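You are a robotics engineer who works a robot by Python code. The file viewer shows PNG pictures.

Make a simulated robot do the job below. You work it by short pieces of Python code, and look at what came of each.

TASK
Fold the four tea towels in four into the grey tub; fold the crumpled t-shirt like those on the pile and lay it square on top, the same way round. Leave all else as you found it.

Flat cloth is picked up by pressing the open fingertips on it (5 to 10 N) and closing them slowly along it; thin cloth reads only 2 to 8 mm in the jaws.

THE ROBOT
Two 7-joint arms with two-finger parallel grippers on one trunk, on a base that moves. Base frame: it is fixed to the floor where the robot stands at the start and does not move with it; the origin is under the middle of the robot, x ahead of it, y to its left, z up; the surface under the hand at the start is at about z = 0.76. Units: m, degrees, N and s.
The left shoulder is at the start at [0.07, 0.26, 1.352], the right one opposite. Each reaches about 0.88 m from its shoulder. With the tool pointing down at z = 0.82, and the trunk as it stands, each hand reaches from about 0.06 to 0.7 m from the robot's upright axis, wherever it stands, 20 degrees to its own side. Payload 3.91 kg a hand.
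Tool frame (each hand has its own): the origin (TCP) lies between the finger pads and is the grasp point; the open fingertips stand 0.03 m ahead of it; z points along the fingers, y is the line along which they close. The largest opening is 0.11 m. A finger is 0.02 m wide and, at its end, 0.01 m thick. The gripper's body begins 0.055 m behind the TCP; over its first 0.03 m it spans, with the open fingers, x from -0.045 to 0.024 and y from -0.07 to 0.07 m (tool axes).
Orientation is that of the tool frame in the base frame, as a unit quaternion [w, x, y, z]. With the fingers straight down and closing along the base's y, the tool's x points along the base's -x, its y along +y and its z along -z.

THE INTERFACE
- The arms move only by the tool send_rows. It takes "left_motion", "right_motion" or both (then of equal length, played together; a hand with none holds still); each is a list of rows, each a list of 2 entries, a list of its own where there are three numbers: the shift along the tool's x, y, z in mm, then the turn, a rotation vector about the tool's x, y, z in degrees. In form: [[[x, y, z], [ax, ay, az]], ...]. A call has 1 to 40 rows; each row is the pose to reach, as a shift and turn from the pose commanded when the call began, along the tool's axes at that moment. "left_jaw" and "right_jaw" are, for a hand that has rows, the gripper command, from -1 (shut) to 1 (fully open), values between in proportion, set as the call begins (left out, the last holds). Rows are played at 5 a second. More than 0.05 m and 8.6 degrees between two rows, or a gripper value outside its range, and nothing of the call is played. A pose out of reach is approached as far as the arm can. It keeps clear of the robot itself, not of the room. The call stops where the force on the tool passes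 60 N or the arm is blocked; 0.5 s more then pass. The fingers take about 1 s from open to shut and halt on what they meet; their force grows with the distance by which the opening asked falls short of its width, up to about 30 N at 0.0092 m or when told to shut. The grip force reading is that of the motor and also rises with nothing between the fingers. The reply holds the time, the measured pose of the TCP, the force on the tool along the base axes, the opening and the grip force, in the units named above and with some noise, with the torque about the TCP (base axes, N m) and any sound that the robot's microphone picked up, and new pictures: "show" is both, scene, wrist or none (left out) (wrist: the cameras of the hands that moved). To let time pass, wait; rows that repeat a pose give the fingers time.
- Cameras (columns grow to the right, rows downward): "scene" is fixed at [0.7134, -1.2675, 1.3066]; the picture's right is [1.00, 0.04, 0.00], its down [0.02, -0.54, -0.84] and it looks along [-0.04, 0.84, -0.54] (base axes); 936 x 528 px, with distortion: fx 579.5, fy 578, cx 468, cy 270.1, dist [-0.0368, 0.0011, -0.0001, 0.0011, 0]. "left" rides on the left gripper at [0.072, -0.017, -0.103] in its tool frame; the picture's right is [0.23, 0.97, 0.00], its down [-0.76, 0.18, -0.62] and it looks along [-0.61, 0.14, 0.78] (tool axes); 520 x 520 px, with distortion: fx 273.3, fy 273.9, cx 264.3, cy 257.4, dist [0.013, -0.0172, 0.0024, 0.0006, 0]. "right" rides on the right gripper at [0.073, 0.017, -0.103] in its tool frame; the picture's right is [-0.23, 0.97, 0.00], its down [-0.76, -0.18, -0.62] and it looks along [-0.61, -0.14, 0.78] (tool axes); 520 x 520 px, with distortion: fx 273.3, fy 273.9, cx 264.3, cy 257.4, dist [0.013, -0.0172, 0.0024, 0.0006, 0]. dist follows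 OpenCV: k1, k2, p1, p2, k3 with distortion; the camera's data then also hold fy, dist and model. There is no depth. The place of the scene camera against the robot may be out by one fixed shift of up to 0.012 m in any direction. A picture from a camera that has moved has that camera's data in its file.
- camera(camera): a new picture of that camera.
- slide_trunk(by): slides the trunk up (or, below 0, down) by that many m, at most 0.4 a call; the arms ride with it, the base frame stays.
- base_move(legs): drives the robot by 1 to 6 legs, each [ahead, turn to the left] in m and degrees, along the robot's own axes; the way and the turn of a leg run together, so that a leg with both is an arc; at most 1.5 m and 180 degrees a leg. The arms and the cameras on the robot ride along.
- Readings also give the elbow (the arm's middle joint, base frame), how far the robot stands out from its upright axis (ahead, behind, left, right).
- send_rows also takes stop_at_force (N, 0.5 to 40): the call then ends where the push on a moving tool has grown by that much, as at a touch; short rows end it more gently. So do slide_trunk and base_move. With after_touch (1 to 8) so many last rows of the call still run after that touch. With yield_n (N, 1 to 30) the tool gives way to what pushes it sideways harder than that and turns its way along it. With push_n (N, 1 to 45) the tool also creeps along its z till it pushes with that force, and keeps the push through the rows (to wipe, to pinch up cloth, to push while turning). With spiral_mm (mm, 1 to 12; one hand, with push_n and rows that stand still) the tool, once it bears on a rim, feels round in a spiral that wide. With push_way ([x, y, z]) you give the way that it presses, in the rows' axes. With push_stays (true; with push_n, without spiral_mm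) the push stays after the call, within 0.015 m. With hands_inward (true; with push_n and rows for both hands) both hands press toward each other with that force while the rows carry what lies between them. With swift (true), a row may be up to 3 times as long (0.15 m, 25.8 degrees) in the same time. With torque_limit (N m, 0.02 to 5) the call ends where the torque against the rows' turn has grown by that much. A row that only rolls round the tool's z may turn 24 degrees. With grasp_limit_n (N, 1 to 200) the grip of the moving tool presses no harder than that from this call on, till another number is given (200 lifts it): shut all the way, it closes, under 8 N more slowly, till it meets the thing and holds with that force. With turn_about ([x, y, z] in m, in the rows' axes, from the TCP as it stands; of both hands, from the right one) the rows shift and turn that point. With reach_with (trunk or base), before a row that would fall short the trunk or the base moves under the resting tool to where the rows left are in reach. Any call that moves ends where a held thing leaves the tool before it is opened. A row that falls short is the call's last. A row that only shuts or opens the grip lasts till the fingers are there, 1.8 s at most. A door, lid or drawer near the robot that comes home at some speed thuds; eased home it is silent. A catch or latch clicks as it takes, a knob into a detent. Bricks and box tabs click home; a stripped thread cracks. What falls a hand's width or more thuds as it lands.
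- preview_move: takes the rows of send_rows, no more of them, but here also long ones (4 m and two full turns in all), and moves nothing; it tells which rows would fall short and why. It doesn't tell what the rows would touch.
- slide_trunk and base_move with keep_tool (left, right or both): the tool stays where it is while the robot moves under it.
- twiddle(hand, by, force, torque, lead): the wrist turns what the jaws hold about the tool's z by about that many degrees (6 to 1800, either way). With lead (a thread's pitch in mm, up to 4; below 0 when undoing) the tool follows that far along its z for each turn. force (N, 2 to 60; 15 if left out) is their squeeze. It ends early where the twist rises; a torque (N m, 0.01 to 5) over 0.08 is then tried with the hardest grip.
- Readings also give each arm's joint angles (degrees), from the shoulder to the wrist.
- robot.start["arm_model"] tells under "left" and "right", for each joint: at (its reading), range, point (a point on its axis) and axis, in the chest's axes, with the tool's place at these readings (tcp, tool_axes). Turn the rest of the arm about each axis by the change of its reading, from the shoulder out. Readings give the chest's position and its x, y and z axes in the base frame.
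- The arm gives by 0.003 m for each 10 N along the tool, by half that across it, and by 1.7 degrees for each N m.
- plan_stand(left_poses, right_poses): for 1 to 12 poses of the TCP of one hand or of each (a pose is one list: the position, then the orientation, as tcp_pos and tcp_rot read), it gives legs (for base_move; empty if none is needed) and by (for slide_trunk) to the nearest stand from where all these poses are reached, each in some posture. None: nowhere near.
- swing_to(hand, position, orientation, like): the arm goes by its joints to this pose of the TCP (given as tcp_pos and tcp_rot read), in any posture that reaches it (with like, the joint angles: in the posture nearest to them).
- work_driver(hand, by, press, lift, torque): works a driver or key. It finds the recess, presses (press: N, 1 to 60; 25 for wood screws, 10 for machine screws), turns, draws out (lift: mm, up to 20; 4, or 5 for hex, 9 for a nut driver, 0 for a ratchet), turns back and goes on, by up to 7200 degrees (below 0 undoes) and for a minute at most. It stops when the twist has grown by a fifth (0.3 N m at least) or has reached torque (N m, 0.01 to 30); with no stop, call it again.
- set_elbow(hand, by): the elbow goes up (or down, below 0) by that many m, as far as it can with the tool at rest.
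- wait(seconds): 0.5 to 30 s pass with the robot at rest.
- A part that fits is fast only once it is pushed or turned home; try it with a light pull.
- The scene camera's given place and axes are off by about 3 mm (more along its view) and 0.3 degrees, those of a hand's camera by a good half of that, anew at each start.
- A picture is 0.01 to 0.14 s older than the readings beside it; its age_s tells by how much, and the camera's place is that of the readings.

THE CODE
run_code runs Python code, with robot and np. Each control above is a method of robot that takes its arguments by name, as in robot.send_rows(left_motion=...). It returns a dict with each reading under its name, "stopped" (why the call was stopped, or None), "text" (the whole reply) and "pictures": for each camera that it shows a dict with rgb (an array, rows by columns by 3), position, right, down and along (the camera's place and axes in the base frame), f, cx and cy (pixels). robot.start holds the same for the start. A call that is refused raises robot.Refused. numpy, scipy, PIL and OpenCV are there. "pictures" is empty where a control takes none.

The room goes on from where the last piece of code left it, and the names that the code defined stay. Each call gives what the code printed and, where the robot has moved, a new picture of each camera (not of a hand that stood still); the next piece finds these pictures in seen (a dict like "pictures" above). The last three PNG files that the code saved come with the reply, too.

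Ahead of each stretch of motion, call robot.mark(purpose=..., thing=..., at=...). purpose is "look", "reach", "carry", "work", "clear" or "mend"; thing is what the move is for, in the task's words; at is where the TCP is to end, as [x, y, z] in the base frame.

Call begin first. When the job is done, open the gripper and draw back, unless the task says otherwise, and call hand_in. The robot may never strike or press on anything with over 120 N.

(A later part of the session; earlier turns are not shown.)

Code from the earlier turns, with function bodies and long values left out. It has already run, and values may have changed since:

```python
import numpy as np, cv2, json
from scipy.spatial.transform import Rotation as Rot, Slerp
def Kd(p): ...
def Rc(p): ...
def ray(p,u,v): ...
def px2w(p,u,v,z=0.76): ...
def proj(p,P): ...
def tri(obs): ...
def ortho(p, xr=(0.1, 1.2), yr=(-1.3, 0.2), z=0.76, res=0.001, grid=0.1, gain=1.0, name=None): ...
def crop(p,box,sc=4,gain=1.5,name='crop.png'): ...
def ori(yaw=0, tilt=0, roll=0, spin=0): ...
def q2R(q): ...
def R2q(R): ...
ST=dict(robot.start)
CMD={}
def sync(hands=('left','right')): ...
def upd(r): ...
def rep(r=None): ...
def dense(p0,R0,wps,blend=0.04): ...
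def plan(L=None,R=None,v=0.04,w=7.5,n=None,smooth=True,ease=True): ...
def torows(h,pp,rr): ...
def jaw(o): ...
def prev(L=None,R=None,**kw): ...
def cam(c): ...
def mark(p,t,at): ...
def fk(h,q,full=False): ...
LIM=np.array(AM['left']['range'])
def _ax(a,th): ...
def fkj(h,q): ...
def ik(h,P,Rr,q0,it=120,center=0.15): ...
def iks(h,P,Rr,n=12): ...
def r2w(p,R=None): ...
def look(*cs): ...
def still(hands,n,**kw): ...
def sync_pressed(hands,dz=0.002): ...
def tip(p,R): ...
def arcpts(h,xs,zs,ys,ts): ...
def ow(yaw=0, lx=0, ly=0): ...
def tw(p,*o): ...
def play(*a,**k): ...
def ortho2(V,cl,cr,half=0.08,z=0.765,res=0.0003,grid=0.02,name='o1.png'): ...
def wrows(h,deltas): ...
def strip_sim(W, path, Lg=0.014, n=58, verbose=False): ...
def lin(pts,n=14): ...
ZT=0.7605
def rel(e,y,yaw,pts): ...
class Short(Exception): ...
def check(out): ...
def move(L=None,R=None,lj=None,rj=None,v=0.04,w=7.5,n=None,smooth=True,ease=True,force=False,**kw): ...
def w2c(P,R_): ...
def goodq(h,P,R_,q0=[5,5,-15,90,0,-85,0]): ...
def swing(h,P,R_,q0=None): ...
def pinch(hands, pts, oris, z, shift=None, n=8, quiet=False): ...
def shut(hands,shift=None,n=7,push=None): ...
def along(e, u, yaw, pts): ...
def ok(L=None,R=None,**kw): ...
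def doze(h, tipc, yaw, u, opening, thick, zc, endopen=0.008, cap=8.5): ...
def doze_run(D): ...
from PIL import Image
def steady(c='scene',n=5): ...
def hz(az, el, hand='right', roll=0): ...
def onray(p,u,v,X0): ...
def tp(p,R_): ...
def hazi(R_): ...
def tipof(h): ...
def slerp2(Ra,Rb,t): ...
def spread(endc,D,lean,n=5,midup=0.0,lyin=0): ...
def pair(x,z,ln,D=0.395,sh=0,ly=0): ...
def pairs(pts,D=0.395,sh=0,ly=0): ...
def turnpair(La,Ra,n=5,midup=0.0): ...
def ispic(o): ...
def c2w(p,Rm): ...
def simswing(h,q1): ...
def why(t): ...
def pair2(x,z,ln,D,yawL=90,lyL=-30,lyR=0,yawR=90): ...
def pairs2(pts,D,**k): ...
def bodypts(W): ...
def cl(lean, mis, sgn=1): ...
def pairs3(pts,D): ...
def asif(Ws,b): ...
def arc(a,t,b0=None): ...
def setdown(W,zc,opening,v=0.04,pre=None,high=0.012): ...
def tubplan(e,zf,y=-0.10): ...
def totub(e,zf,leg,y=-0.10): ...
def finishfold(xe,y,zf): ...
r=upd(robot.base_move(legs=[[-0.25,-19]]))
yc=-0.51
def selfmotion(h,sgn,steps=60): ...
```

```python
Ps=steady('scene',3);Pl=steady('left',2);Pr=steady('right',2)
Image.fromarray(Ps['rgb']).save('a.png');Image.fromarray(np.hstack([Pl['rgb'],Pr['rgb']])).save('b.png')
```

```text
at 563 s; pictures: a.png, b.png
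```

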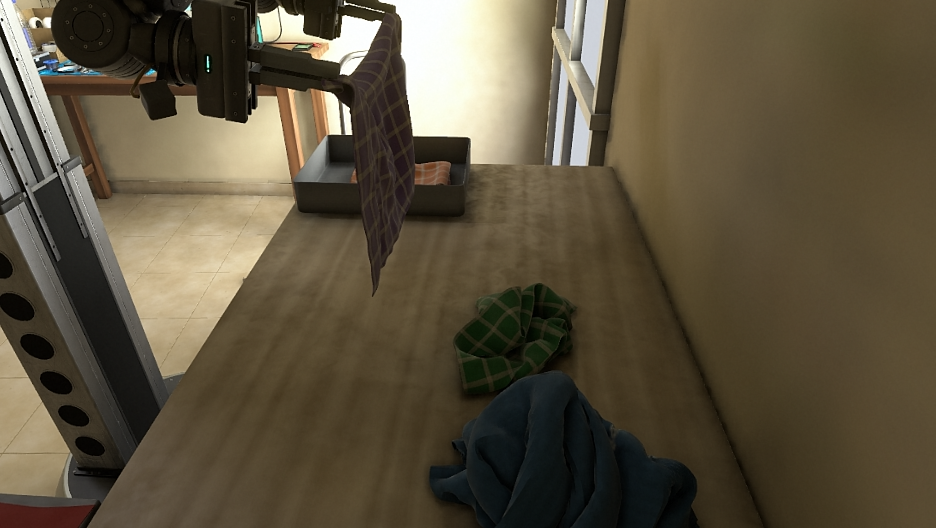

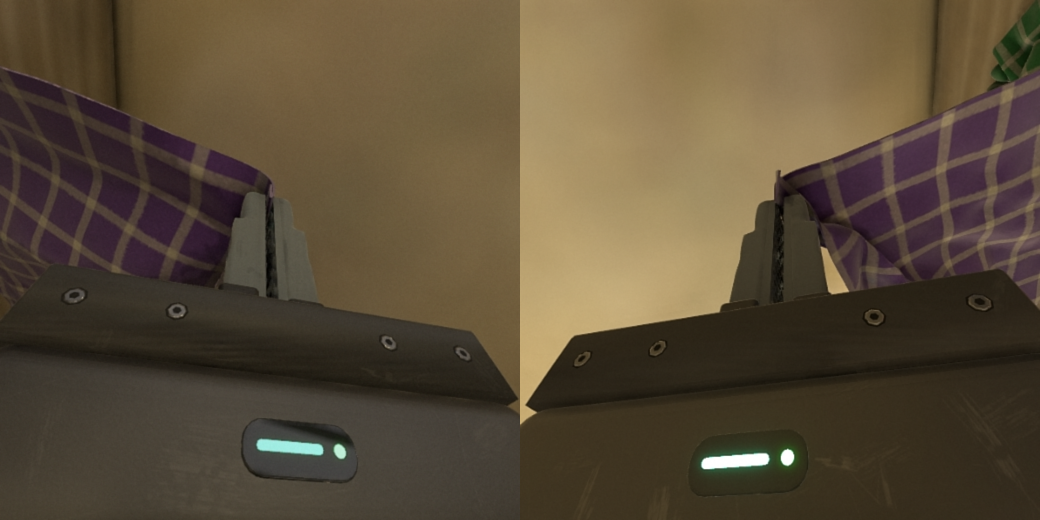

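```python
from scipy.optimize import minimize
def tipw(h,q):
    p,Rm,pts,J=fkj(h,q);P_,R_=c2w(p,Rm);return P_+R_.apply([0,0,.03]),R_,c2w(pts[3],np.eye(3))[0]
def bestswing(h,other,qdes,tipdes,Rdes):
    q0=np.array(ST[h+'_joint angles'],float);off=tipof(h)-tipw(h,q0)[0]
    def cost(q1,pr=False):
        c=0
        for t in np.linspace(0.1,1,10):
            T,R_,el=tipw(h,q0+(q1-q0)*t);T=T+off;d=np.linalg.norm(T-other)
            c+=400*max(0,d-0.36)**2*100+100*max(0,0.2-d)**2*10+1000*max(0,1.08-T[2])**2+1000*max(0,T[0]-0.62)**2
            if pr: print('%.1f'%t,T.round(3),'d %.3f'%d,'z',R_.apply([0,0,1]).round(2),'x',R_.apply([1,0,0]).round(2),'el',el.round(2))
        c+=20*np.sum((T-tipdes)**2)+0.3*(Rdes.inv()*R_).magnitude()**2+2e-5*np.sum((q1-qdes)**2)
        return c
    r=minimize(cost,np.array(qdes,float),method='L-BFGS-B',bounds=[(a+8,b-8) for a,b in LIM]);print(r.x.round(0),r.fun);cost(r.x,True);return r.x,off
Ld,Rd=pair(0.52,1.12,72,D=0.34,ly=6)
qR,offR=bestswing('right',tipof('left'),np.array([10,22,-48,118,51,-40,-89]),Rd[0]+Rd[1].apply([0,0,.03]),Rd[1])
qL,offL=bestswing('left',tipw('right',qR)[0]+offR,np.array([20,29,-68,118,70,-43,-87]),Ld[0]+Ld[1].apply([0,0,.03]),Ld[1])
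```

```text
[ 10.  31. -37. 136.  51. -78. -91.] 0.06810506959847755
0.1 [ 0.543 -0.647  1.119] d 0.331 z [ 0.96  0.03 -0.27] x [ 0.01 -1.   -0.06] el [ 0.39 -0.86  1.34]
0.2 [ 0.526 -0.609  1.095] d 0.298 z [ 0.93  0.   -0.36] x [-0.02 -1.   -0.05] el [ 0.39 -0.85  1.31]
0.3 [ 0.51  -0.57   1.082] d 0.266 z [ 0.89  0.01 -0.46] x [-0.01 -1.   -0.05] el [ 0.37 -0.85  1.27]
0.4 [ 0.5   -0.536  1.079] d 0.238 z [ 0.84  0.05 -0.54] x [ 0.01 -1.   -0.07] el [ 0.35 -0.85  1.24]
0.5 [ 0.497 -0.512  1.087] d 0.214 z [ 0.8  0.1 -0.6] x [ 0.05 -0.99 -0.1 ] el [ 0.33 -0.84  1.2 ]
0.6 [ 0.503 -0.503  1.101] d 0.200 z [ 0.77  0.15 -0.62] x [ 0.08 -0.99 -0.14] el [ 0.3  -0.84  1.18]
0.7 [ 0.517 -0.514  1.117] d 0.204 z [ 0.77  0.19 -0.61] x [ 0.1  -0.98 -0.17] el [ 0.27 -0.84  1.15]
0.8 [ 0.531 -0.548  1.129] d 0.233 z [ 0.8   0.17 -0.58] x [ 0.09 -0.98 -0.17] el [ 0.24 -0.84  1.13]
0.9 [ 0.541 -0.603  1.133] d 0.286 z [ 0.83  0.11 -0.55] x [ 0.05 -0.99 -0.13] el [ 0.2  -0.84  1.11]
1.0 [ 0.537 -0.676  1.128] d 0.360 z [ 0.85 -0.01 -0.53] x [-0.04 -1.   -0.04] el [ 0.16 -0.84  1.1 ]
[ 17.  15. -72. 125.  72. -45. -98.] 0.01606440489221706
0.1 [ 0.531 -0.354  1.111] d 0.323 z [ 0.92 -0.13 -0.38] x [ 0.11  0.99 -0.08] el [ 0.44 -0.06  1.32]
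0.2 [ 0.501 -0.393  1.088] d 0.288 z [ 0.83 -0.22 -0.51] x [ 0.19  0.98 -0.11] el [ 0.43 -0.07  1.28]
0.3 [ 0.475 -0.432  1.08 ] d 0.257 z [ 0.75 -0.33 -0.58] x [ 0.28  0.94 -0.18] el [ 0.41 -0.07  1.24]
0.4 [ 0.458 -0.464  1.086] d 0.230 z [ 0.68 -0.44 -0.59] x [ 0.37  0.89 -0.26] el [ 0.39 -0.07  1.21]
0.5 [ 0.453 -0.486  1.1  ] d 0.210 z [ 0.65 -0.54 -0.54] x [ 0.43  0.84 -0.33] el [ 0.37 -0.07  1.18]
0.6 [ 0.46  -0.492  1.119] d 0.200 z [ 0.66 -0.59 -0.47] x [ 0.47  0.8  -0.37] el [ 0.34 -0.07  1.15]
0.7 [ 0.477 -0.481  1.134] d 0.205 z [ 0.71 -0.59 -0.38] x [ 0.47  0.8  -0.37] el [ 0.31 -0.07  1.12]
0.8 [ 0.498 -0.45   1.14 ] d 0.230 z [ 0.79 -0.53 -0.31] x [ 0.43  0.84 -0.34] el [ 0.28 -0.07  1.1 ]
0.9 [ 0.517 -0.401  1.135] d 0.276 z [ 0.87 -0.4  -0.27] x [ 0.33  0.9  -0.27] el [ 0.24 -0.07  1.08]
1.0 [ 0.526 -0.336  1.117] d 0.340 z [ 0.94 -0.22 -0.26] x [ 0.18  0.97 -0.16] el [ 0.21 -0.07  1.07]
at 563 s; pictures: none, as the robot has not moved
```

```python
import itertools,time
lay=[(0.43,1.025,64),(0.48,0.995,55),(0.55,0.945,40),(0.61,0.89,28),(0.625,0.872,25)]
t0=time.time()
for x,z,ln,ly in [(0.62,1.10,45,6),(0.6,1.12,60,35),(0.55,1.1,50,40),(0.52,1.08,30,20),(0.5,1.08,20,6),(0.62,1.08,70,45),(0.55,1.08,70,50)]:
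    A=pair(x,z,ln,0.365,0,ly)
    for ly2 in (4,25):
        Lw,Rw=pairs(lay,D=0.38,ly=ly2)
        print((x,z,ln,ly,ly2),'R',why(ok(R=[A[1]]+Rw)[1])[:110],'\n      L',why(ok(L=[A[0]]+Lw)[1])[:110])
print(time.time()-t0)
```

```text
(0.62, 1.1, 45, 6, 4) R right hand would fall short: row 2, 3, 4, 5, 6, 7, 8, 9, 14, 15, 16, 17, 18, 19, 20 (row 2: joint 3, 5 at its  
      L every row is in reach
(0.62, 1.1, 45, 6, 25) R right hand would fall short: row 2, 3, 4, 5, 6, 7, 8, 9, 10, 11, 12, 13, 14, 15, 16, 17, 18, 19, 20 (row 2: jo 
      L left hand would fall short: row 14, 15, 16, 17, 18, 19, 20 (row 14: joint 3, 5 at its end (1 is at the shoulde
(0.6, 1.12, 60, 35, 4) R right hand would fall short: row 2, 3, 4, 5, 6, 7, 8, 9, 14, 15, 16, 17, 18, 19, 20 (row 2: joint 3, 5 at its  
      L left hand would fall short: row 4, 5, 6, 7, 11 (row 4: joint 3 at its end (1 is at the shoulder)
(0.6, 1.12, 60, 35, 25) R right hand would fall short: row 2, 3, 4, 5, 6, 7, 8, 9, 10, 11, 12, 13, 14, 15, 16, 17, 18, 19, 20 (row 2: jo 
      L left hand would fall short: row 4, 5, 6, 7, 13, 14, 15, 16, 17, 18, 19 (row 4: joint 3 at its end (1 is at the
(0.55, 1.1, 50, 40, 4) R right hand would fall short: row 2, 3, 4, 5, 6, 7, 8, 9, 10, 13, 14, 15, 16, 17, 18, 19 (row 2: joint 3, 5 at  
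      L left hand would fall short: row 5, 6, 7, 8 (row 5: joint 3, 5 at its end (1 is at the shoulder)
(0.55, 1.1, 50, 40, 25) R right hand would fall short: row 2, 3, 4, 5, 6, 7, 8, 9, 10, 11, 12, 13, 14, 15, 16, 17, 18, 19 (row 2: joint  
      L left hand would fall short: row 5, 6, 7, 8, 13, 14, 15, 16, 17, 18, 19 (row 5: joint 3, 5 at its end (1 is at 
(0.52, 1.08, 30, 20, 4) R right hand would fall short: row 3, 4, 5, 6, 7, 8, 9, 10, 11, 14, 15, 16, 17, 18, 19, 20 (row 3: joint 3, 5 at 
      L every row is in reach
(0.52, 1.08, 30, 20, 25) R right hand would fall short: row 3, 4, 5, 6, 7, 8, 9, 10, 11, 12, 13, 14, 15, 16, 17, 18, 19, 20 (row 3: joint 
      L left hand would fall short: row 9, 10, 11, 12, 13, 14, 15, 16, 17, 18, 19 (row 9: the arm would meet the robot
(0.5, 1.08, 20, 6, 4) R right hand would fall short: row 3, 4, 5, 6, 7, 8, 9, 10, 11, 12, 17, 18, 19, 20, 21, 22 (row 3: joint 3, 5 at 
      L every row is in reach
(0.5, 1.08, 20, 6, 25) R right hand would fall short: row 3, 4, 5, 6, 7, 8, 9, 10, 11, 12, 13, 14, 15, 16, 17, 18, 19, 20, 21, 22 (row  
      L left hand would fall short: row 12, 13, 14, 15, 16, 17, 18, 19, 20, 21, 22 (row 12: the arm can't take that po
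(0.62, 1.08, 70, 45, 4) R right hand would fall short: row 2, 3, 4, 5, 6, 7, 8, 9, 10, 11, 14, 15, 16, 17, 18, 19, 20 (row 2: joint 3, 5 
      L left hand would fall short: row 4, 5, 6, 7, 8, 12 (row 4: joint 3, 5 at its end (1 is at the shoulder)
(0.62, 1.08, 70, 45, 25) R right hand would fall short: row 2, 3, 4, 5, 6, 7, 8, 9, 10, 11, 12, 13, 14, 15, 16, 17, 18, 19, 20 (row 2: jo 
      L left hand would fall short: row 4, 5, 6, 7, 8, 14, 15, 16, 17, 18, 19, 20 (row 4: joint 3, 5 at its end (1 is 
(0.55, 1.08, 70, 50, 4) R right hand would fall short: row 2, 3, 4, 5, 6, 7, 8, 9, 10, 11, 12, 14, 15, 16, 17, 18, 19, 20 (row 2: joint  
      L left hand would fall short: row 6, 7 (row 6: joint 3, 5, 6 at its end (1 is at the shoulder)
(0.55, 1.08, 70, 50, 25) R right hand would fall short: row 2, 3, 4, 5, 6, 7, 8, 9, 10, 11, 12, 13, 14, 15, 16, 17, 18, 19 (row 2: joint  
      L left hand would fall short: row 7, 8, 13, 14, 15, 16, 17, 18, 19 (row 7: joint 3, 5, 6 at its end (1 is at the
3.661179304122925
at 563 s; pictures: scene
```

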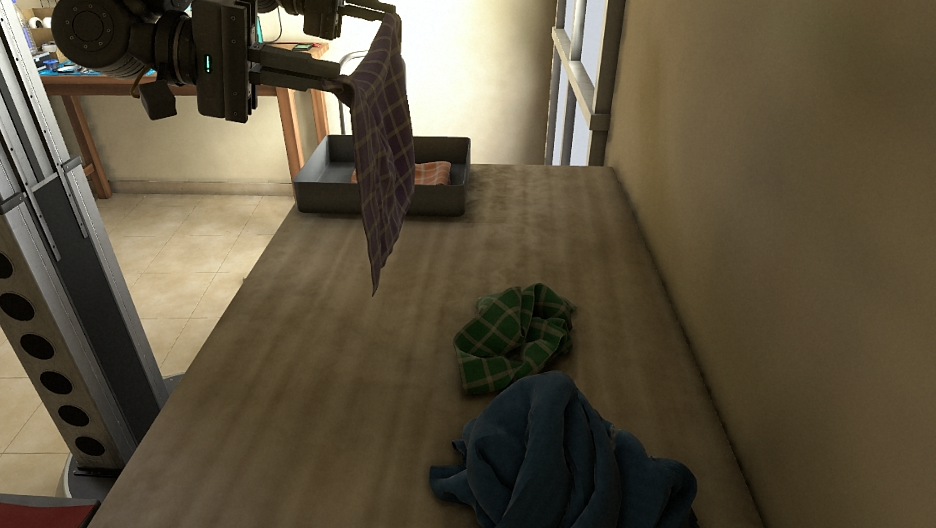

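```python
T,R_,el=tipw('right',qR);T=T+offR+[0,0.006,0];P_=tip(T,R_)
mark('mend','purple tea towel',P_)
r=upd(robot.swing_to(hand='right',position=[float(x) for x in P_],orientation=R2q(R_),like=qR.round(1).tolist()));sync(('right',));rep(r)
for lay in ([(0.43,1.025,64),(0.48,0.995,55),(0.55,0.945,40),(0.61,0.89,28),(0.625,0.872,25)],[(0.44,1.03,50),(0.48,0.995,45),(0.55,0.945,36),(0.61,0.89,28),(0.625,0.872,25)],[(0.44,1.03,35),(0.48,0.995,35),(0.55,0.945,32),(0.61,0.89,28),(0.625,0.872,25)]):
    Lw,Rw=pairs(lay,D=0.38,ly=4)
    print('R',why(ok(R=Rw)[1]),'\nL',why(ok(L=Lw)[1]))
```

```text
Traceback (most recent call last):
  File "code207", line 3, in <module>
    r=upd(robot.swing_to(hand='right',position=[float(x) for x in P_],orientation=R2q(R_),like=qR.round(1).tolist()));sync(('right',));rep(r)
          ~~~~~~~~~~~~~~^^^^^^^^^^^^^^^^^^^^^^^^^^^^^^^^^^^^^^^^^^^^^^^^^^^^^^^^^^^^^^^^^^^^^^^^^^^^^^^^^^^^^^^^^^^^
Refused: it found no way there; nothing moved
at 563 s; pictures: scene
```

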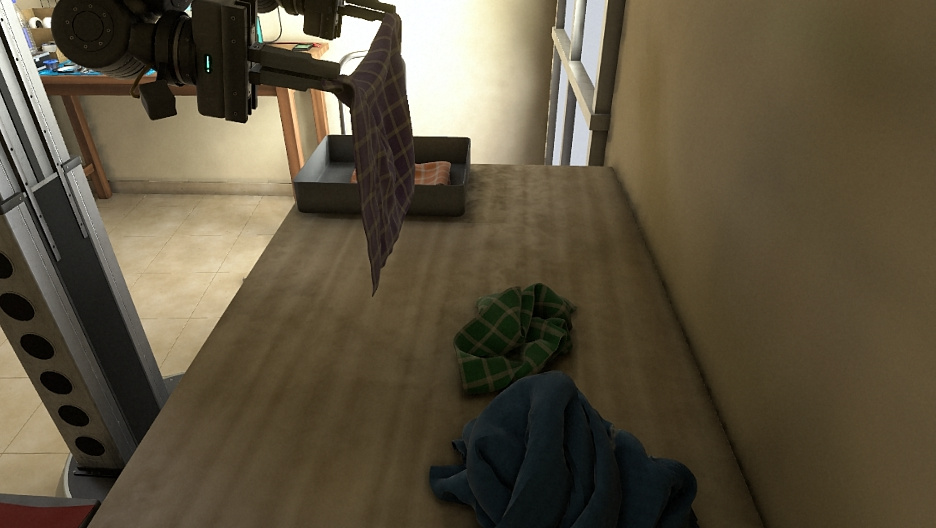

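```python
def bestswing2(h,other,qdes,tipdes,Rdes,dmin=0.25,wq=2e-5,wp=20,wr=0.3,pr=True,zmin=1.04):
    q0=np.array(ST[h+'_joint angles'],float);off=tipof(h)-tipw(h,q0)[0];P0=CMD[h][0]
    def cost(q1,pr=False):
        c=0;T1,R1,_=tipw(h,q1);P1=tip(T1+off,R1);zl=min(P0[2],P1[2])
        for t in np.linspace(0.1,1,10):
            T,R_,el=tipw(h,q0+(q1-q0)*t);T=T+off;d=np.linalg.norm(T-other);P=tip(T,R_)
            c+=4e4*max(0,d-0.365)**2+4e3*max(0,dmin-d)**2+4e3*max(0,zl-0.025-P[2])**2+1000*max(0,zmin-T[2])**2+1000*max(0,T[0]-0.62)**2
            if pr: print('%.1f'%t,T.round(3),'d %.3f'%d,'z',R_.apply([0,0,1]).round(2),'x',R_.apply([1,0,0]).round(2),'el',el.round(2))
        c+=wp*np.sum((T-tipdes)**2)+wr*(Rdes.inv()*R_).magnitude()**2+wq*np.sum((q1-qdes)**2)
        return c
    r=minimize(cost,np.array(qdes,float),method='L-BFGS-B',bounds=[(a+8,b-8) for a,b in LIM]);print(r.x.round(0),r.fun)
    if pr: cost(r.x,True)
    return r.x,off
Ld,Rd=pair(0.50,1.07,60,D=0.34,ly=6)
qR,offR=bestswing2('right',tipof('left'),np.array([10,22,-48,118,51,-40,-89]),Rd[0]+Rd[1].apply([0,0,.03]),Rd[1])
qR2,offR=bestswing2('right',tipof('left'),np.array([30,30,-70,125,40,-65,-60]),Rd[0]+Rd[1].apply([0,0,.03]),Rd[1],dmin=0.27)
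for q,el in selfmotion('right',-1,50)[::5]: print(q.round(0),el.round(2))
```

```text
[  9.  39. -50. 134.  52. -74. -82.] 0.046801483179040176
0.1 [ 0.54  -0.658  1.11 ] d 0.343 z [ 0.96  0.01 -0.28] x [-0.01 -1.   -0.05] el [ 0.39 -0.86  1.34]
0.2 [ 0.518 -0.629  1.078] d 0.322 z [ 0.92 -0.03 -0.4 ] x [-0.05 -1.   -0.03] el [ 0.38 -0.86  1.31]
0.3 [ 0.497 -0.597  1.054] d 0.302 z [ 0.86 -0.03 -0.51] x [-0.05 -1.   -0.03] el [ 0.36 -0.86  1.27]
0.4 [ 0.481 -0.567  1.042] d 0.283 z [ 0.8 -0.  -0.6] x [-0.03 -1.   -0.04] el [ 0.34 -0.86  1.24]
0.5 [ 0.474 -0.543  1.04 ] d 0.265 z [ 0.74  0.05 -0.67] x [ 0.01 -1.   -0.07] el [ 0.32 -0.86  1.21]
0.6 [ 0.475 -0.531  1.045] d 0.252 z [ 0.71  0.11 -0.69] x [ 0.04 -0.99 -0.11] el [ 0.29 -0.87  1.18]
0.7 [ 0.484 -0.536  1.054] d 0.250 z [ 0.71  0.15 -0.69] x [ 0.07 -0.99 -0.14] el [ 0.26 -0.87  1.16]
0.8 [ 0.496 -0.56   1.063] d 0.266 z [ 0.73  0.15 -0.67] x [ 0.07 -0.99 -0.14] el [ 0.22 -0.87  1.14]
0.9 [ 0.505 -0.606  1.067] d 0.304 z [ 0.76  0.1  -0.64] x [ 0.05 -0.99 -0.1 ] el [ 0.19 -0.87  1.13]
1.0 [ 0.505 -0.669  1.066] d 0.365 z [ 0.79 -0.   -0.62] x [-0.01 -1.   -0.01] el [ 0.15 -0.88  1.12]
[ 20.  45. -62. 133.  46. -80. -62.] 0.034811610576831006
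0.1 [ 0.543 -0.668  1.115] d 0.352 z [ 0.96 -0.   -0.27] x [-0.02 -1.   -0.06] el [ 0.39 -0.87  1.35]
0.2 [ 0.524 -0.65   1.086] d 0.340 z [ 0.93 -0.06 -0.36] x [-0.08 -1.   -0.04] el [ 0.38 -0.87  1.32]
0.3 [ 0.507 -0.63   1.063] d 0.328 z [ 0.88 -0.09 -0.46] x [-0.11 -0.99 -0.02] el [ 0.36 -0.87  1.29]
0.4 [ 0.494 -0.61   1.048] d 0.316 z [ 0.83 -0.09 -0.56] x [-0.12 -0.99 -0.02] el [ 0.34 -0.88  1.26]
0.5 [ 0.486 -0.593  1.04 ] d 0.305 z [ 0.77 -0.06 -0.63] x [-0.1  -0.99 -0.03] el [ 0.32 -0.88  1.24]
0.6 [ 0.484 -0.583  1.04 ] d 0.297 z [ 0.73 -0.02 -0.68] x [-0.08 -1.   -0.05] el [ 0.3  -0.89  1.21]
0.7 [ 0.488 -0.584  1.044] d 0.295 z [ 0.71  0.01 -0.7 ] x [-0.05 -1.   -0.07] el [ 0.28 -0.89  1.2 ]
0.8 [ 0.496 -0.598  1.051] d 0.304 z [ 0.71  0.03 -0.7 ] x [-0.04 -1.   -0.08] el [ 0.25 -0.9   1.18]
0.9 [ 0.504 -0.626  1.059] d 0.327 z [ 0.73  0.02 -0.68] x [-0.04 -1.   -0.07] el [ 0.22 -0.9   1.17]
1.0 [ 0.509 -0.669  1.065] d 0.365 z [ 0.75 -0.03 -0.66] x [-0.06 -1.   -0.02] el [ 0.19 -0.91  1.16]
[  84.   37. -127.  129.  -87. -109.  119.] [ 0.38 -0.47 -0.05]
[  74.   41. -110.  129. -101. -109.  119.] [ 0.36 -0.49 -0.09]
[  62.   43.  -93.  129. -114. -110.  119.] [ 0.33 -0.5  -0.14]
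[  50.   42.  -75.  129. -127. -111.  119.] [ 0.31 -0.49 -0.19]
[  39.   38.  -57.  129. -140. -111.  118.] [ 0.28 -0.47 -0.23]
[  30.   32.  -40.  128. -155. -112.  117.] [ 0.26 -0.44 -0.28]
[  23.   22.  -24.  128. -170. -113.  115.] [ 0.24 -0.39 -0.31]
[  20.   11.   -9.  128. -186. -113.  113.] [ 0.22 -0.33 -0.34]
[  19.   -1.    5.  128. -203. -112.  112.] [ 0.22 -0.26 -0.35]
[  22.  -12.   19.  129. -220. -111.  110.] [ 0.24 -0.19 -0.33]
at 563 s; pictures: none, as the robot has not moved
```

```python
for q_ in (qR,qR2):
    T,R_,el=tipw('right',q_);T=T+offR+[0,0.004,0];P_=tip(T,R_)
    mark('mend','purple tea towel',P_)
    try:
        r=upd(robot.swing_to(hand='right',position=[float(x) for x in P_],orientation=R2q(R_),like=q_.round(1).tolist()));sync(('right',));rep(r);break
    except robot.Refused as e_: print('refused',e_)
for lay in ([(0.43,1.025,64),(0.48,0.995,55),(0.55,0.945,40),(0.61,0.89,28),(0.625,0.872,25)],[(0.44,1.03,50),(0.48,0.995,45),(0.55,0.945,36),(0.61,0.89,28),(0.625,0.872,25)],[(0.44,1.03,35),(0.48,0.995,35),(0.55,0.945,32),(0.61,0.89,28),(0.625,0.872,25)]):
    Lw,Rw=pairs(lay,D=0.38,ly=4)
    print('R',why(ok(R=Rw)[1]),'\nL',why(ok(L=Lw)[1]))
```

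```text
refused it found no way there; nothing moved
refused it found no way there; nothing moved
R right hand would fall short: row 3, 4, 5, 8, 9, 10, 11, 12, 13, 14 (row 3: joint 5, 6 at its end (1 is at the shoulder) 
L left hand would fall short: row 2, 3, 4, 5 (row 2: joint 6 at its end (1 is at the shoulder)
R right hand would fall short: row 6, 7, 8, 9, 10, 11, 12 (row 6: joint 3, 5 at its end (1 is at the shoulder) 
L every row is in reach
R right hand would fall short: row 6, 7, 8, 9, 10, 11, 12, 13, 14 (row 6: joint 3, 4, 5 at its end (1 is at the shoulder) 
L left hand would fall short: row 6, 7 (row 6: the arm would meet the robot's body
at 563 s; pictures: scene
```

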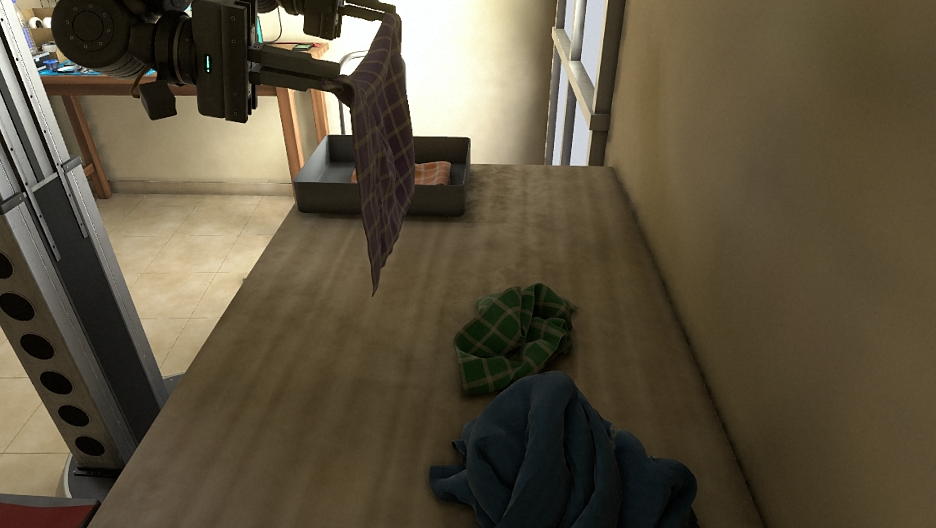

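```python
def rp(x,z,ln,ly,D=0.375): return tw([x,yc-D/2,z],90,ln,ly)
for l0 in (50,40):
  for lyA in (-10,-20,-30):
    for lyB in (lyA,4):
        Rw=[rp(0.44,1.03,l0,lyA),rp(0.48,0.995,l0-5,lyA),rp(0.55,0.945,36,lyA),rp(0.61,0.89,28,(lyA+lyB)/2),rp(0.625,0.872,25,lyB)]
        print(l0,lyA,lyB,why(ok(R=Rw)[1]))
print(ok(R=[rp(0.44,1.03,50,4),rp(0.48,0.995,45,4),rp(0.55,0.945,36,4),rp(0.61,0.89,28,4),rp(0.625,0.872,25,4)])[1])
```

```text
50 -10 -10 every row is in reach
50 -10 4 every row is in reach
50 -20 -20 every row is in reach
50 -20 4 every row is in reach
50 -30 -30 right hand would fall short: row 6, 7, 8, 9, 10, 11 (row 6: the arm would meet the robot's body
50 -30 4 right hand would fall short: row 6, 7, 8, 9, 10 (row 6: the arm would meet the robot's body
40 -10 -10 every row is in reach
40 -10 4 every row is in reach
40 -20 -20 right hand would fall short: row 7 (row 7: the arm would meet the robot's body
40 -20 4 right hand would fall short: row 7 (row 7: the arm would meet the robot's body
40 -30 -30 right hand would fall short: row 6, 7, 8, 9, 10, 11 (row 6: the arm would meet the robot's body
40 -30 4 right hand would fall short: row 6, 7, 8, 9, 10, 11 (row 6: the arm would meet the robot's body
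right hand would fall short: row 6, 7, 8, 9, 10, 11, 12 (row 6: joint 3, 5 at its end (1 is at the shoulder); short by 0.037 m and 3.0 degrees; another posture of the arm reaches the last pose; with reach_with the robot looks for a place from which the rows are in reach)
at 563 s; pictures: scene
```

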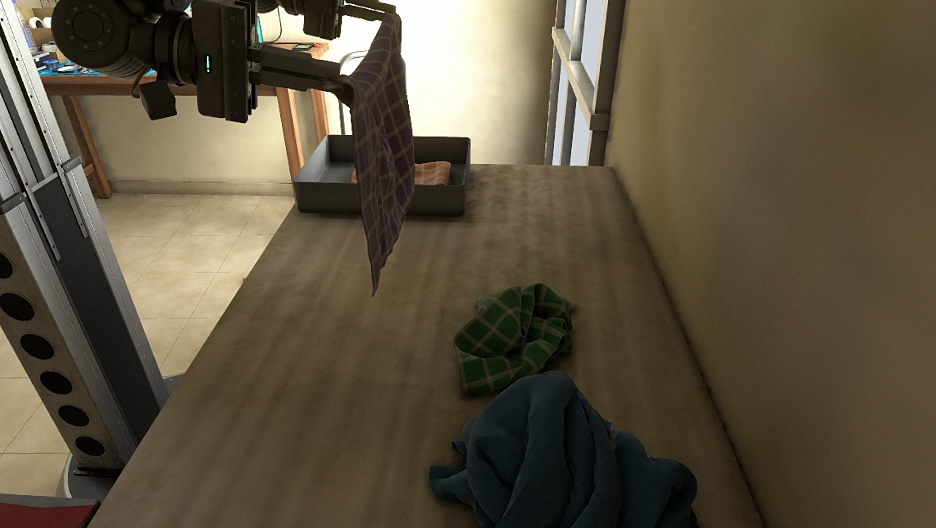

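```python
def pp2(pts,D):
    return [tw([x,yc+D/2,z],-90,ln,-lyl) for x,z,ln,lyl,lyr in pts],[tw([x,yc-D/2,z],90,ln,lyr) for x,z,ln,lyl,lyr in pts]
e=0.45
full=[(0.46,1.07,57,4,-9),(0.44,1.03,50,4,-12),(0.48,0.995,45,4,-12),(0.55,0.945,36,4,-10),(0.61,0.89,28,4,-3),(0.63,0.872,25,4,4),(e+0.125,ZT+0.098,32,4,4),(e+0.085,ZT+0.078,40,4,4),(e+0.055,ZT+0.05,45,4,4),(e+0.022,ZT+0.015,48,4,4)]
Lw,Rw=pp2(full,0.385);print(why(ok(L=Lw,R=Rw,v=0.025)[1]))
Lw,Rw=pp2(full[:6],0.385);print(why(ok(L=Lw,R=Rw,v=0.025)[1]))
```

```text
every row is in reach
every row is in reach
at 563 s; pictures: scene
```

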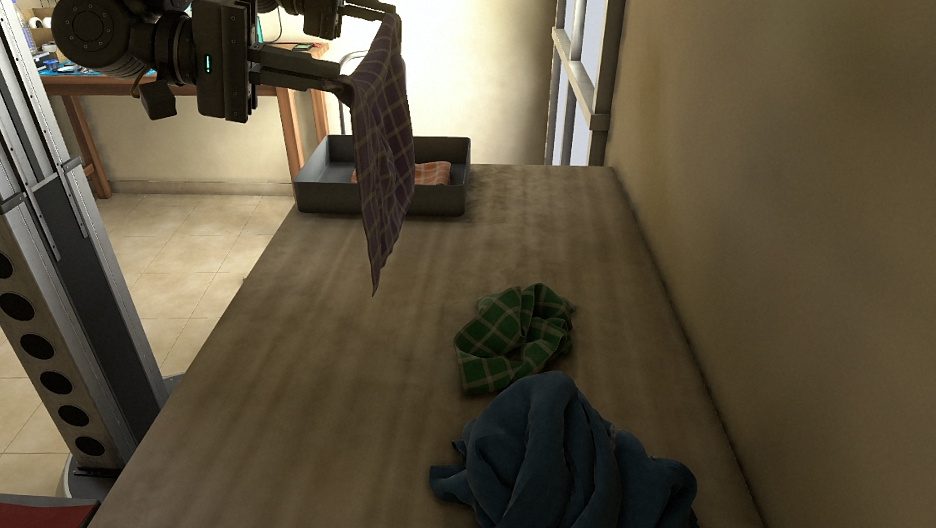

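```python
Lw,Rw=pp2([(0.45,1.065,56,4,-10)],0.385)
mark('carry','purple tea towel',Rw[-1][0])
move(L=Lw,R=Rw,v=0.03,lj=-1,rj=-1,grasp_limit_n=200)
Ps=steady('scene',3);Pl=steady('left',2);Pr=steady('right',2)
crop(Ps,(150,0,550,400),2,1.8,'a.png');Image.fromarray(np.hstack([Pl['rgb'],Pr['rgb']])).save('b.png')
```

```text
t 564.9 stopped None base [0.0116, -0.3988, -0.4] chest z 1.4222
  left [ 0.424  -0.3162  1.0822] z [ 0.83 -0.06 -0.55] F [0.8, -1.1, 0.8] open 0.0025 g 30.4 q [62.7, 21.1, -113.1, 132.3, -11.6, -107.5, 34.3] el [0.4, -0.031, 1.245]
  right [ 0.4239 -0.6984  1.0819] z [ 0.83 -0.14 -0.54] F [0.2, 1.5, -0.4] open 0.003 g 3.4 q [71.2, 49.2, -120.2, 140.2, -39.2, -99.8, 54.5] el [0.327, -0.929, 1.321]
at 566 s; pictures: scene, right, left, a.png, b.png
```

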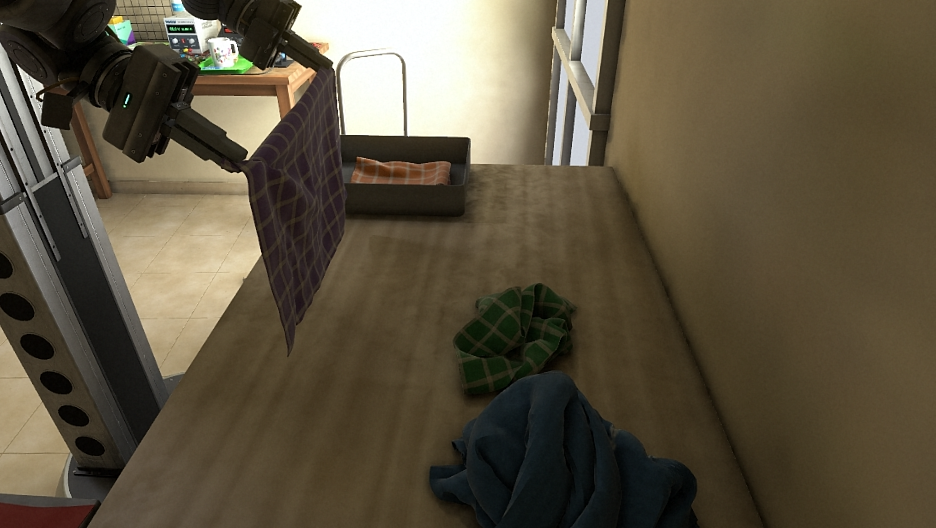

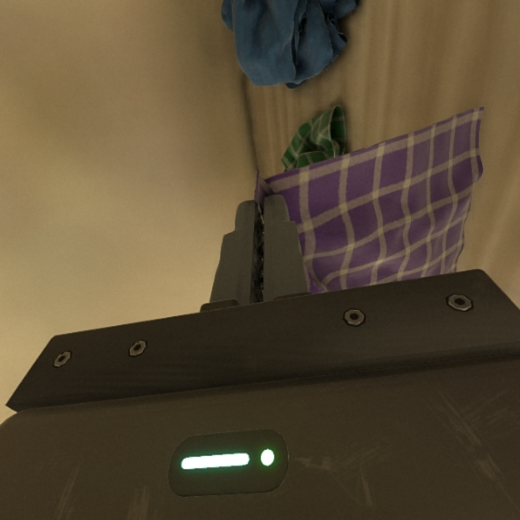

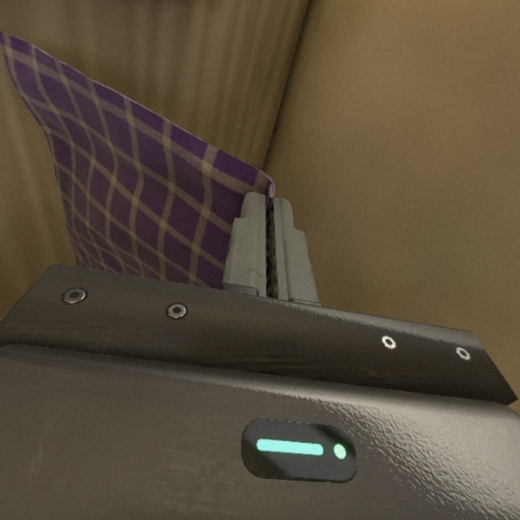

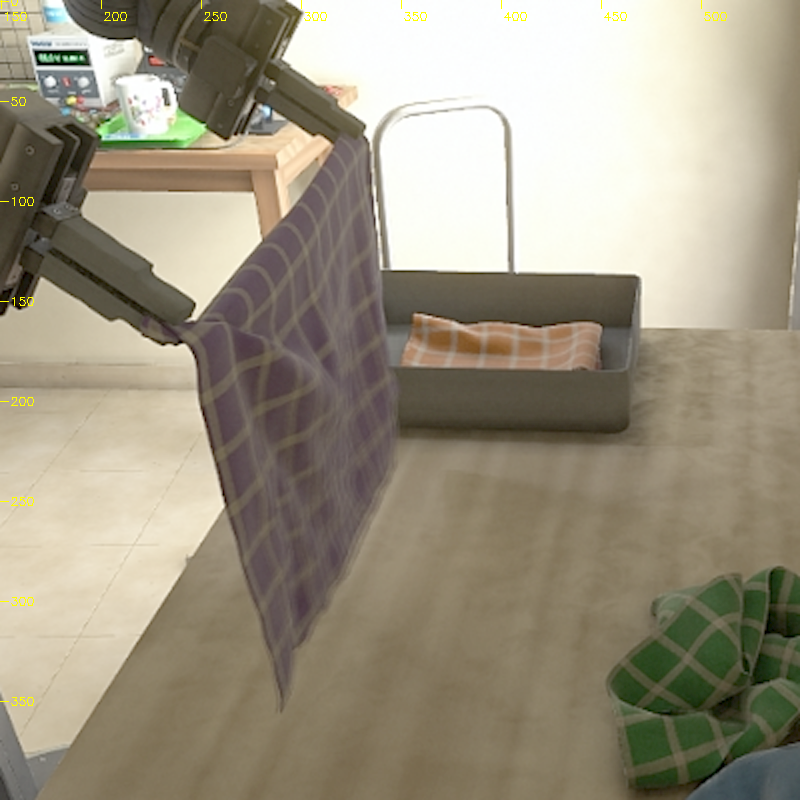

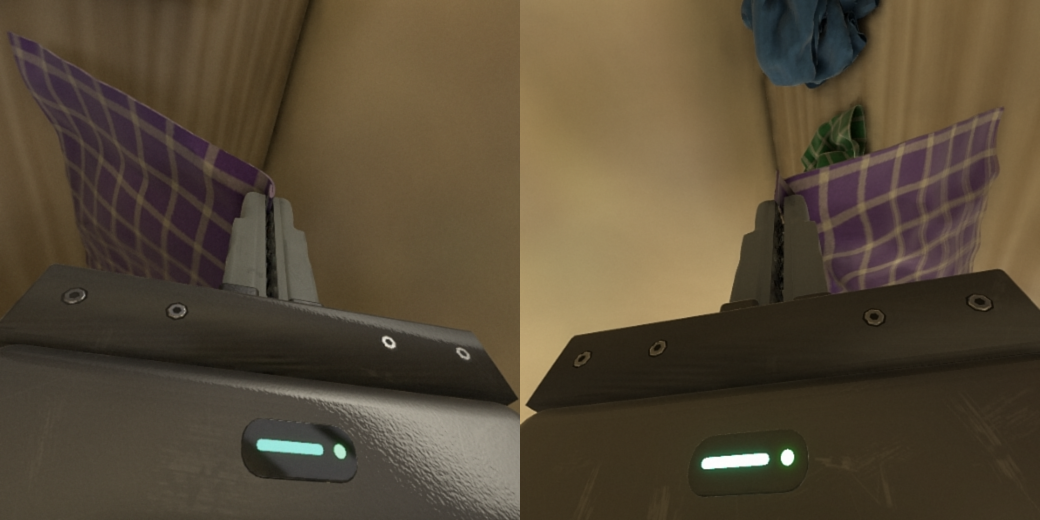

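```python
Lw,Rw=pp2([(0.445,1.03,50,4,-12),(0.48,0.995,45,4,-12),(0.55,0.945,36,4,-10),(0.61,0.89,28,4,-3),(0.625,0.872,25,4,4)],0.383)
mark('work','purple tea towel',Rw[-1][0])
move(L=Lw,R=Rw,v=0.022)
Ps=steady('scene',3);Pl=steady('left',2);Pr=steady('right',2)
ortho(Ps,xr=(0.33,0.75),yr=(-0.8,-0.22),z=ZT+0.002,res=0.0006,grid=0.02,gain=1.8,name='a.png')
```

```text
t 569.3 stopped None base [0.0116, -0.3988, -0.4] chest z 1.4217
  left [ 0.6113 -0.3172  0.8995] z [ 0.42 -0.07 -0.9 ] F [0.1, 0.5, 0.3] open 0.0025 g 29.9 q [27.9, 4.7, -36.0, 71.4, -22.2, -67.0, -31.8] el [0.282, -0.1269, 1.099]
  right [ 0.6116 -0.7038  0.9003] z [ 0.42  0.07 -0.9 ] F [0.0, 0.2, -0.1] open 0.0029 g 4.2 q [28.6, 27.7, -29.2, 73.4, -48.1, -49.0, -17.2] el [0.267, -0.822, 1.134]
at 570 s; pictures: scene, right, left, a.png
```

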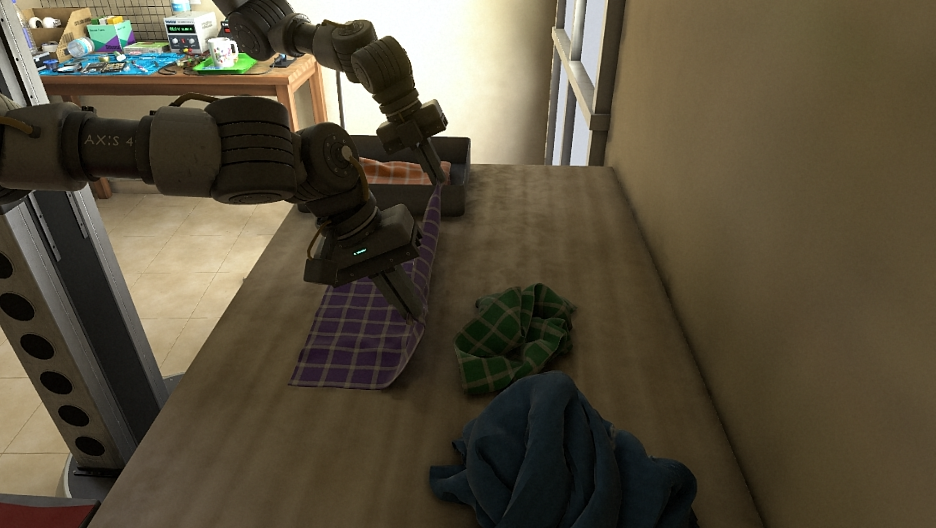

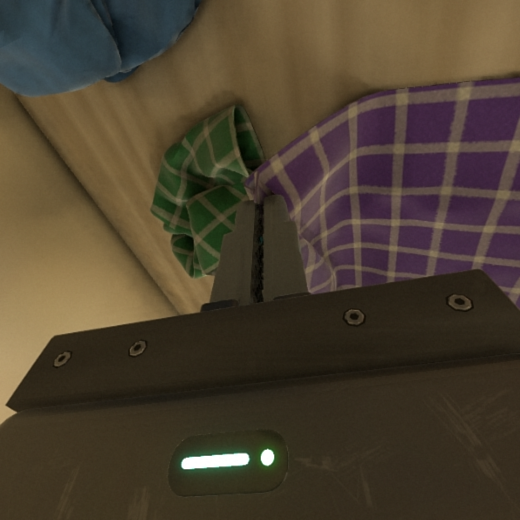

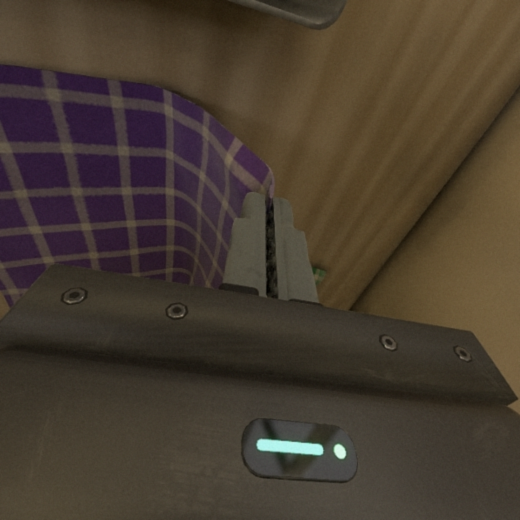

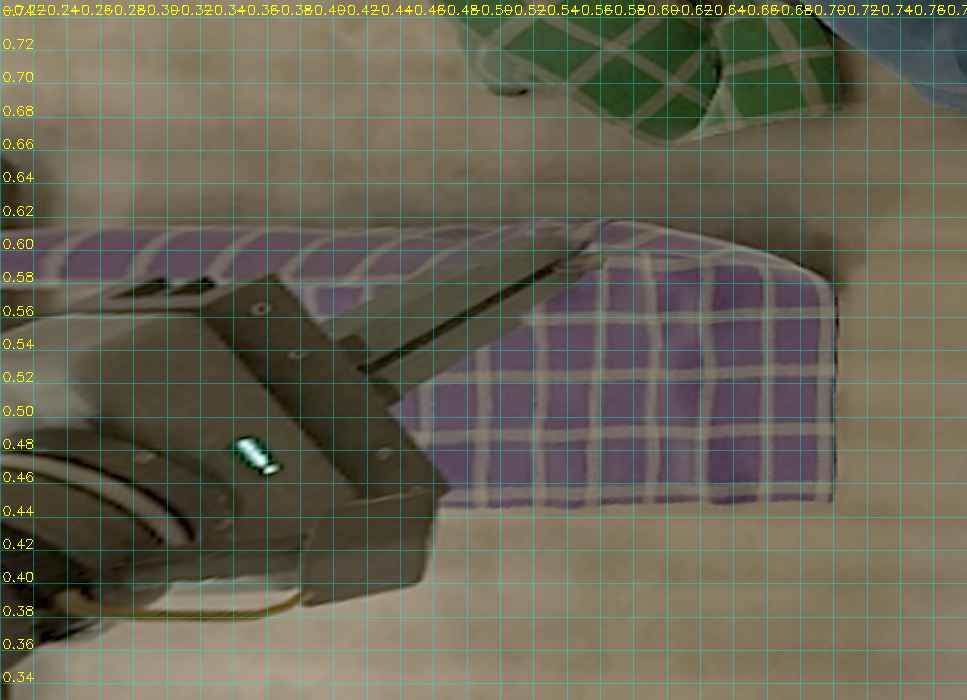

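```python
e=0.452
Lw,Rw=pp2([(e+0.125,ZT+0.098,32,4,4),(e+0.085,ZT+0.078,40,4,4)],0.383)
mark('work','purple tea towel',Rw[-1][0])
move(L=Lw,R=Rw,v=0.022)
Ps=steady('scene',3);Pl=steady('left',2);Pr=steady('right',2)
a=ortho(Pl,xr=(0.38,0.66),yr=(-0.42,-0.22),z=ZT+0.002,res=0.0004,grid=0.02,gain=1.6)
b=ortho(Pr,xr=(0.38,0.66),yr=(-0.8,-0.60),z=ZT+0.002,res=0.0004,grid=0.02,gain=1.6)
Image.fromarray(np.hstack([a,b])).save('a.png');crop(Ps,(230,180,480,420),4,1.8,'b.png')
```

```text
t 571.5 stopped None base [0.0116, -0.3988, -0.4] chest z 1.4226
  left [ 0.5171 -0.316   0.8629] z [ 0.64 -0.07 -0.76] F [0.6, 0.1, 0.4] open 0.0025 g 30.1 q [23.6, 18.0, -73.2, 86.1, 19.4, -59.3, -32.5] el [0.239, -0.051, 1.088]
  right [ 0.517  -0.7046  0.8623] z [ 0.64  0.06 -0.76] F [0.3, 0.5, -0.2] open 0.0029 g 3.8 q [7.7, 36.4, -39.5, 92.0, -6.9, -41.6, -32.4] el [0.145, -0.868, 1.113]
at 572 s; pictures: scene, right, left, a.png, b.png
```

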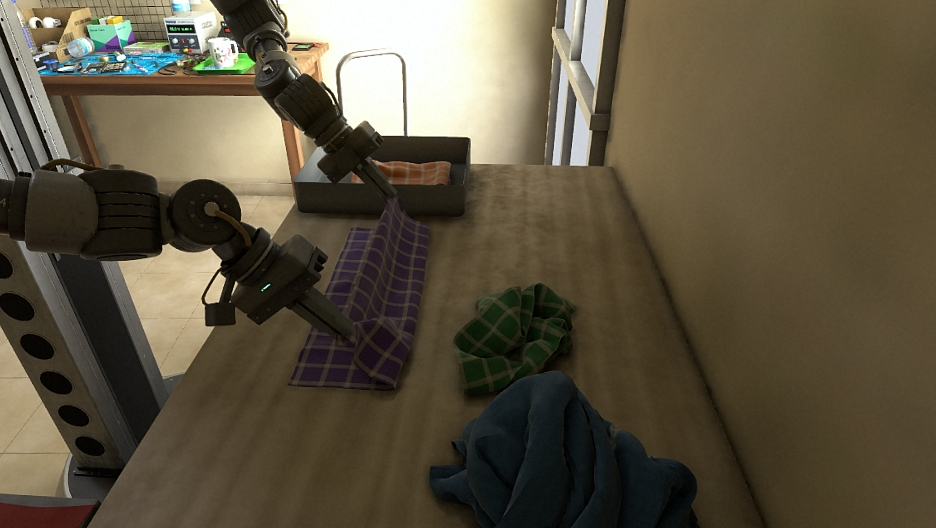

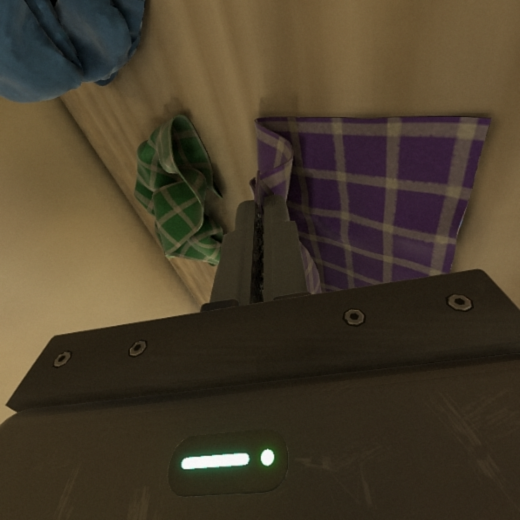

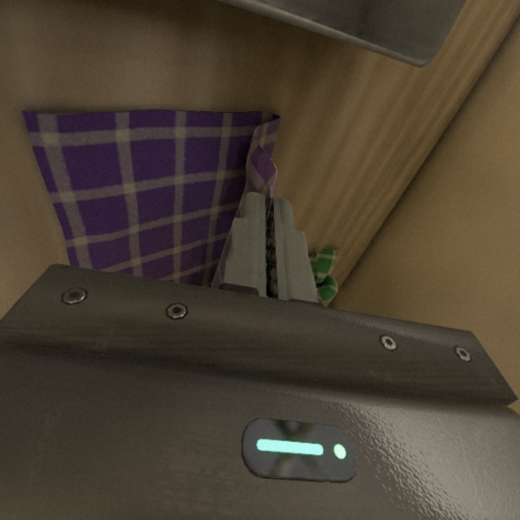

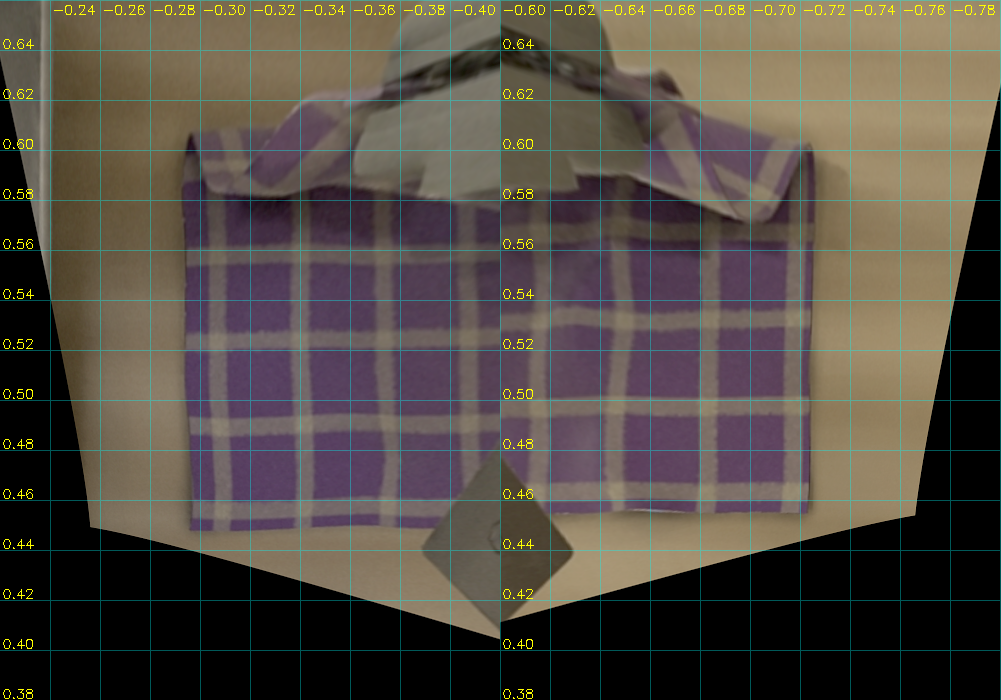

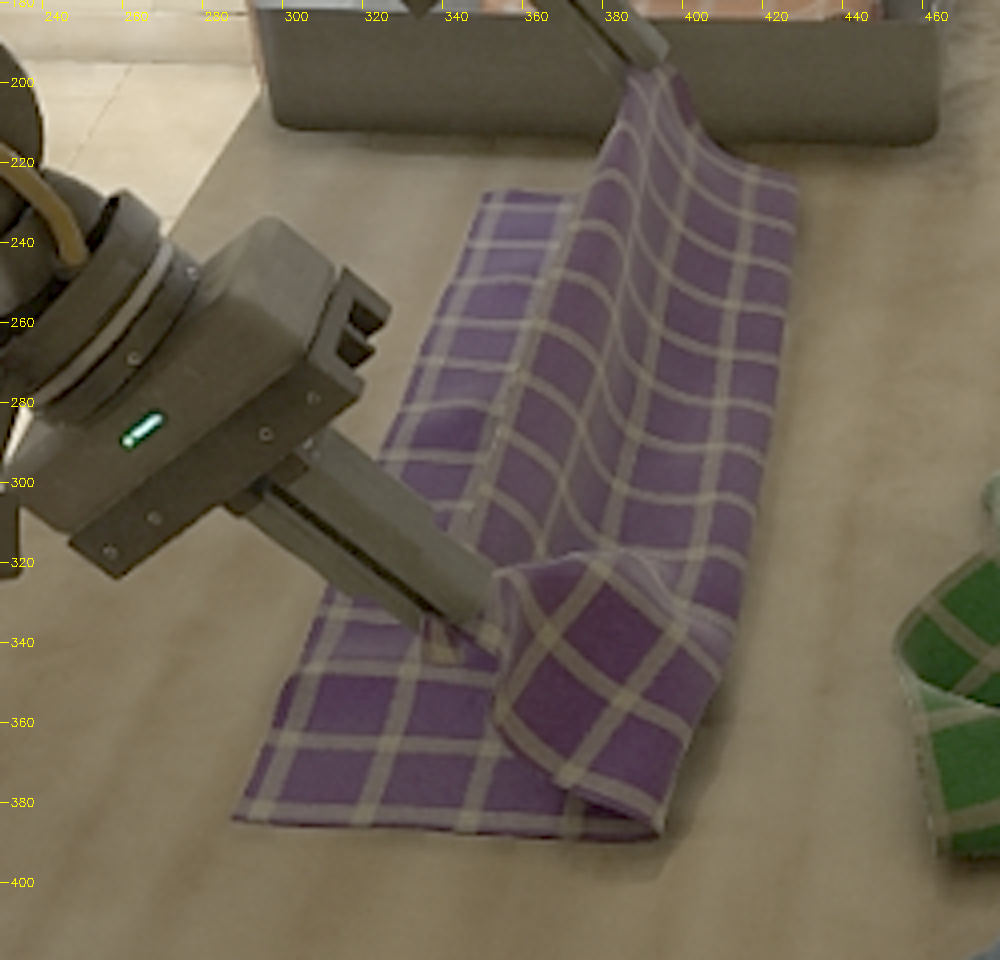

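```python
for uv in [(367,240),(356,275),(348,305),(344,322)]:
    print(uv,px2w(Ps,*uv,ZT+0.075).round(3),px2w(Ps,*uv,ZT+0.06).round(3))
print(proj(Ps,np.array([tipof('left'),tipof('right')])))
crop(Pl,(180,90,340,260),6,1.8,'a.png');crop(Pr,(180,90,340,260),6,1.8,'b.png');
```

```text
(367, 240) [ 0.513 -0.459  0.835] [ 0.507 -0.433  0.82 ]
(356, 275) [ 0.517 -0.562  0.835] [ 0.511 -0.54   0.82 ]
(348, 305) [ 0.521 -0.637  0.835] [ 0.515 -0.617  0.82 ]
(344, 322) [ 0.524 -0.674  0.835] [ 0.518 -0.655  0.82 ]
[[394.16772103 200.67786393]
 [348.94101277 333.61614962]]
at 572 s; pictures: a.png, b.png
```

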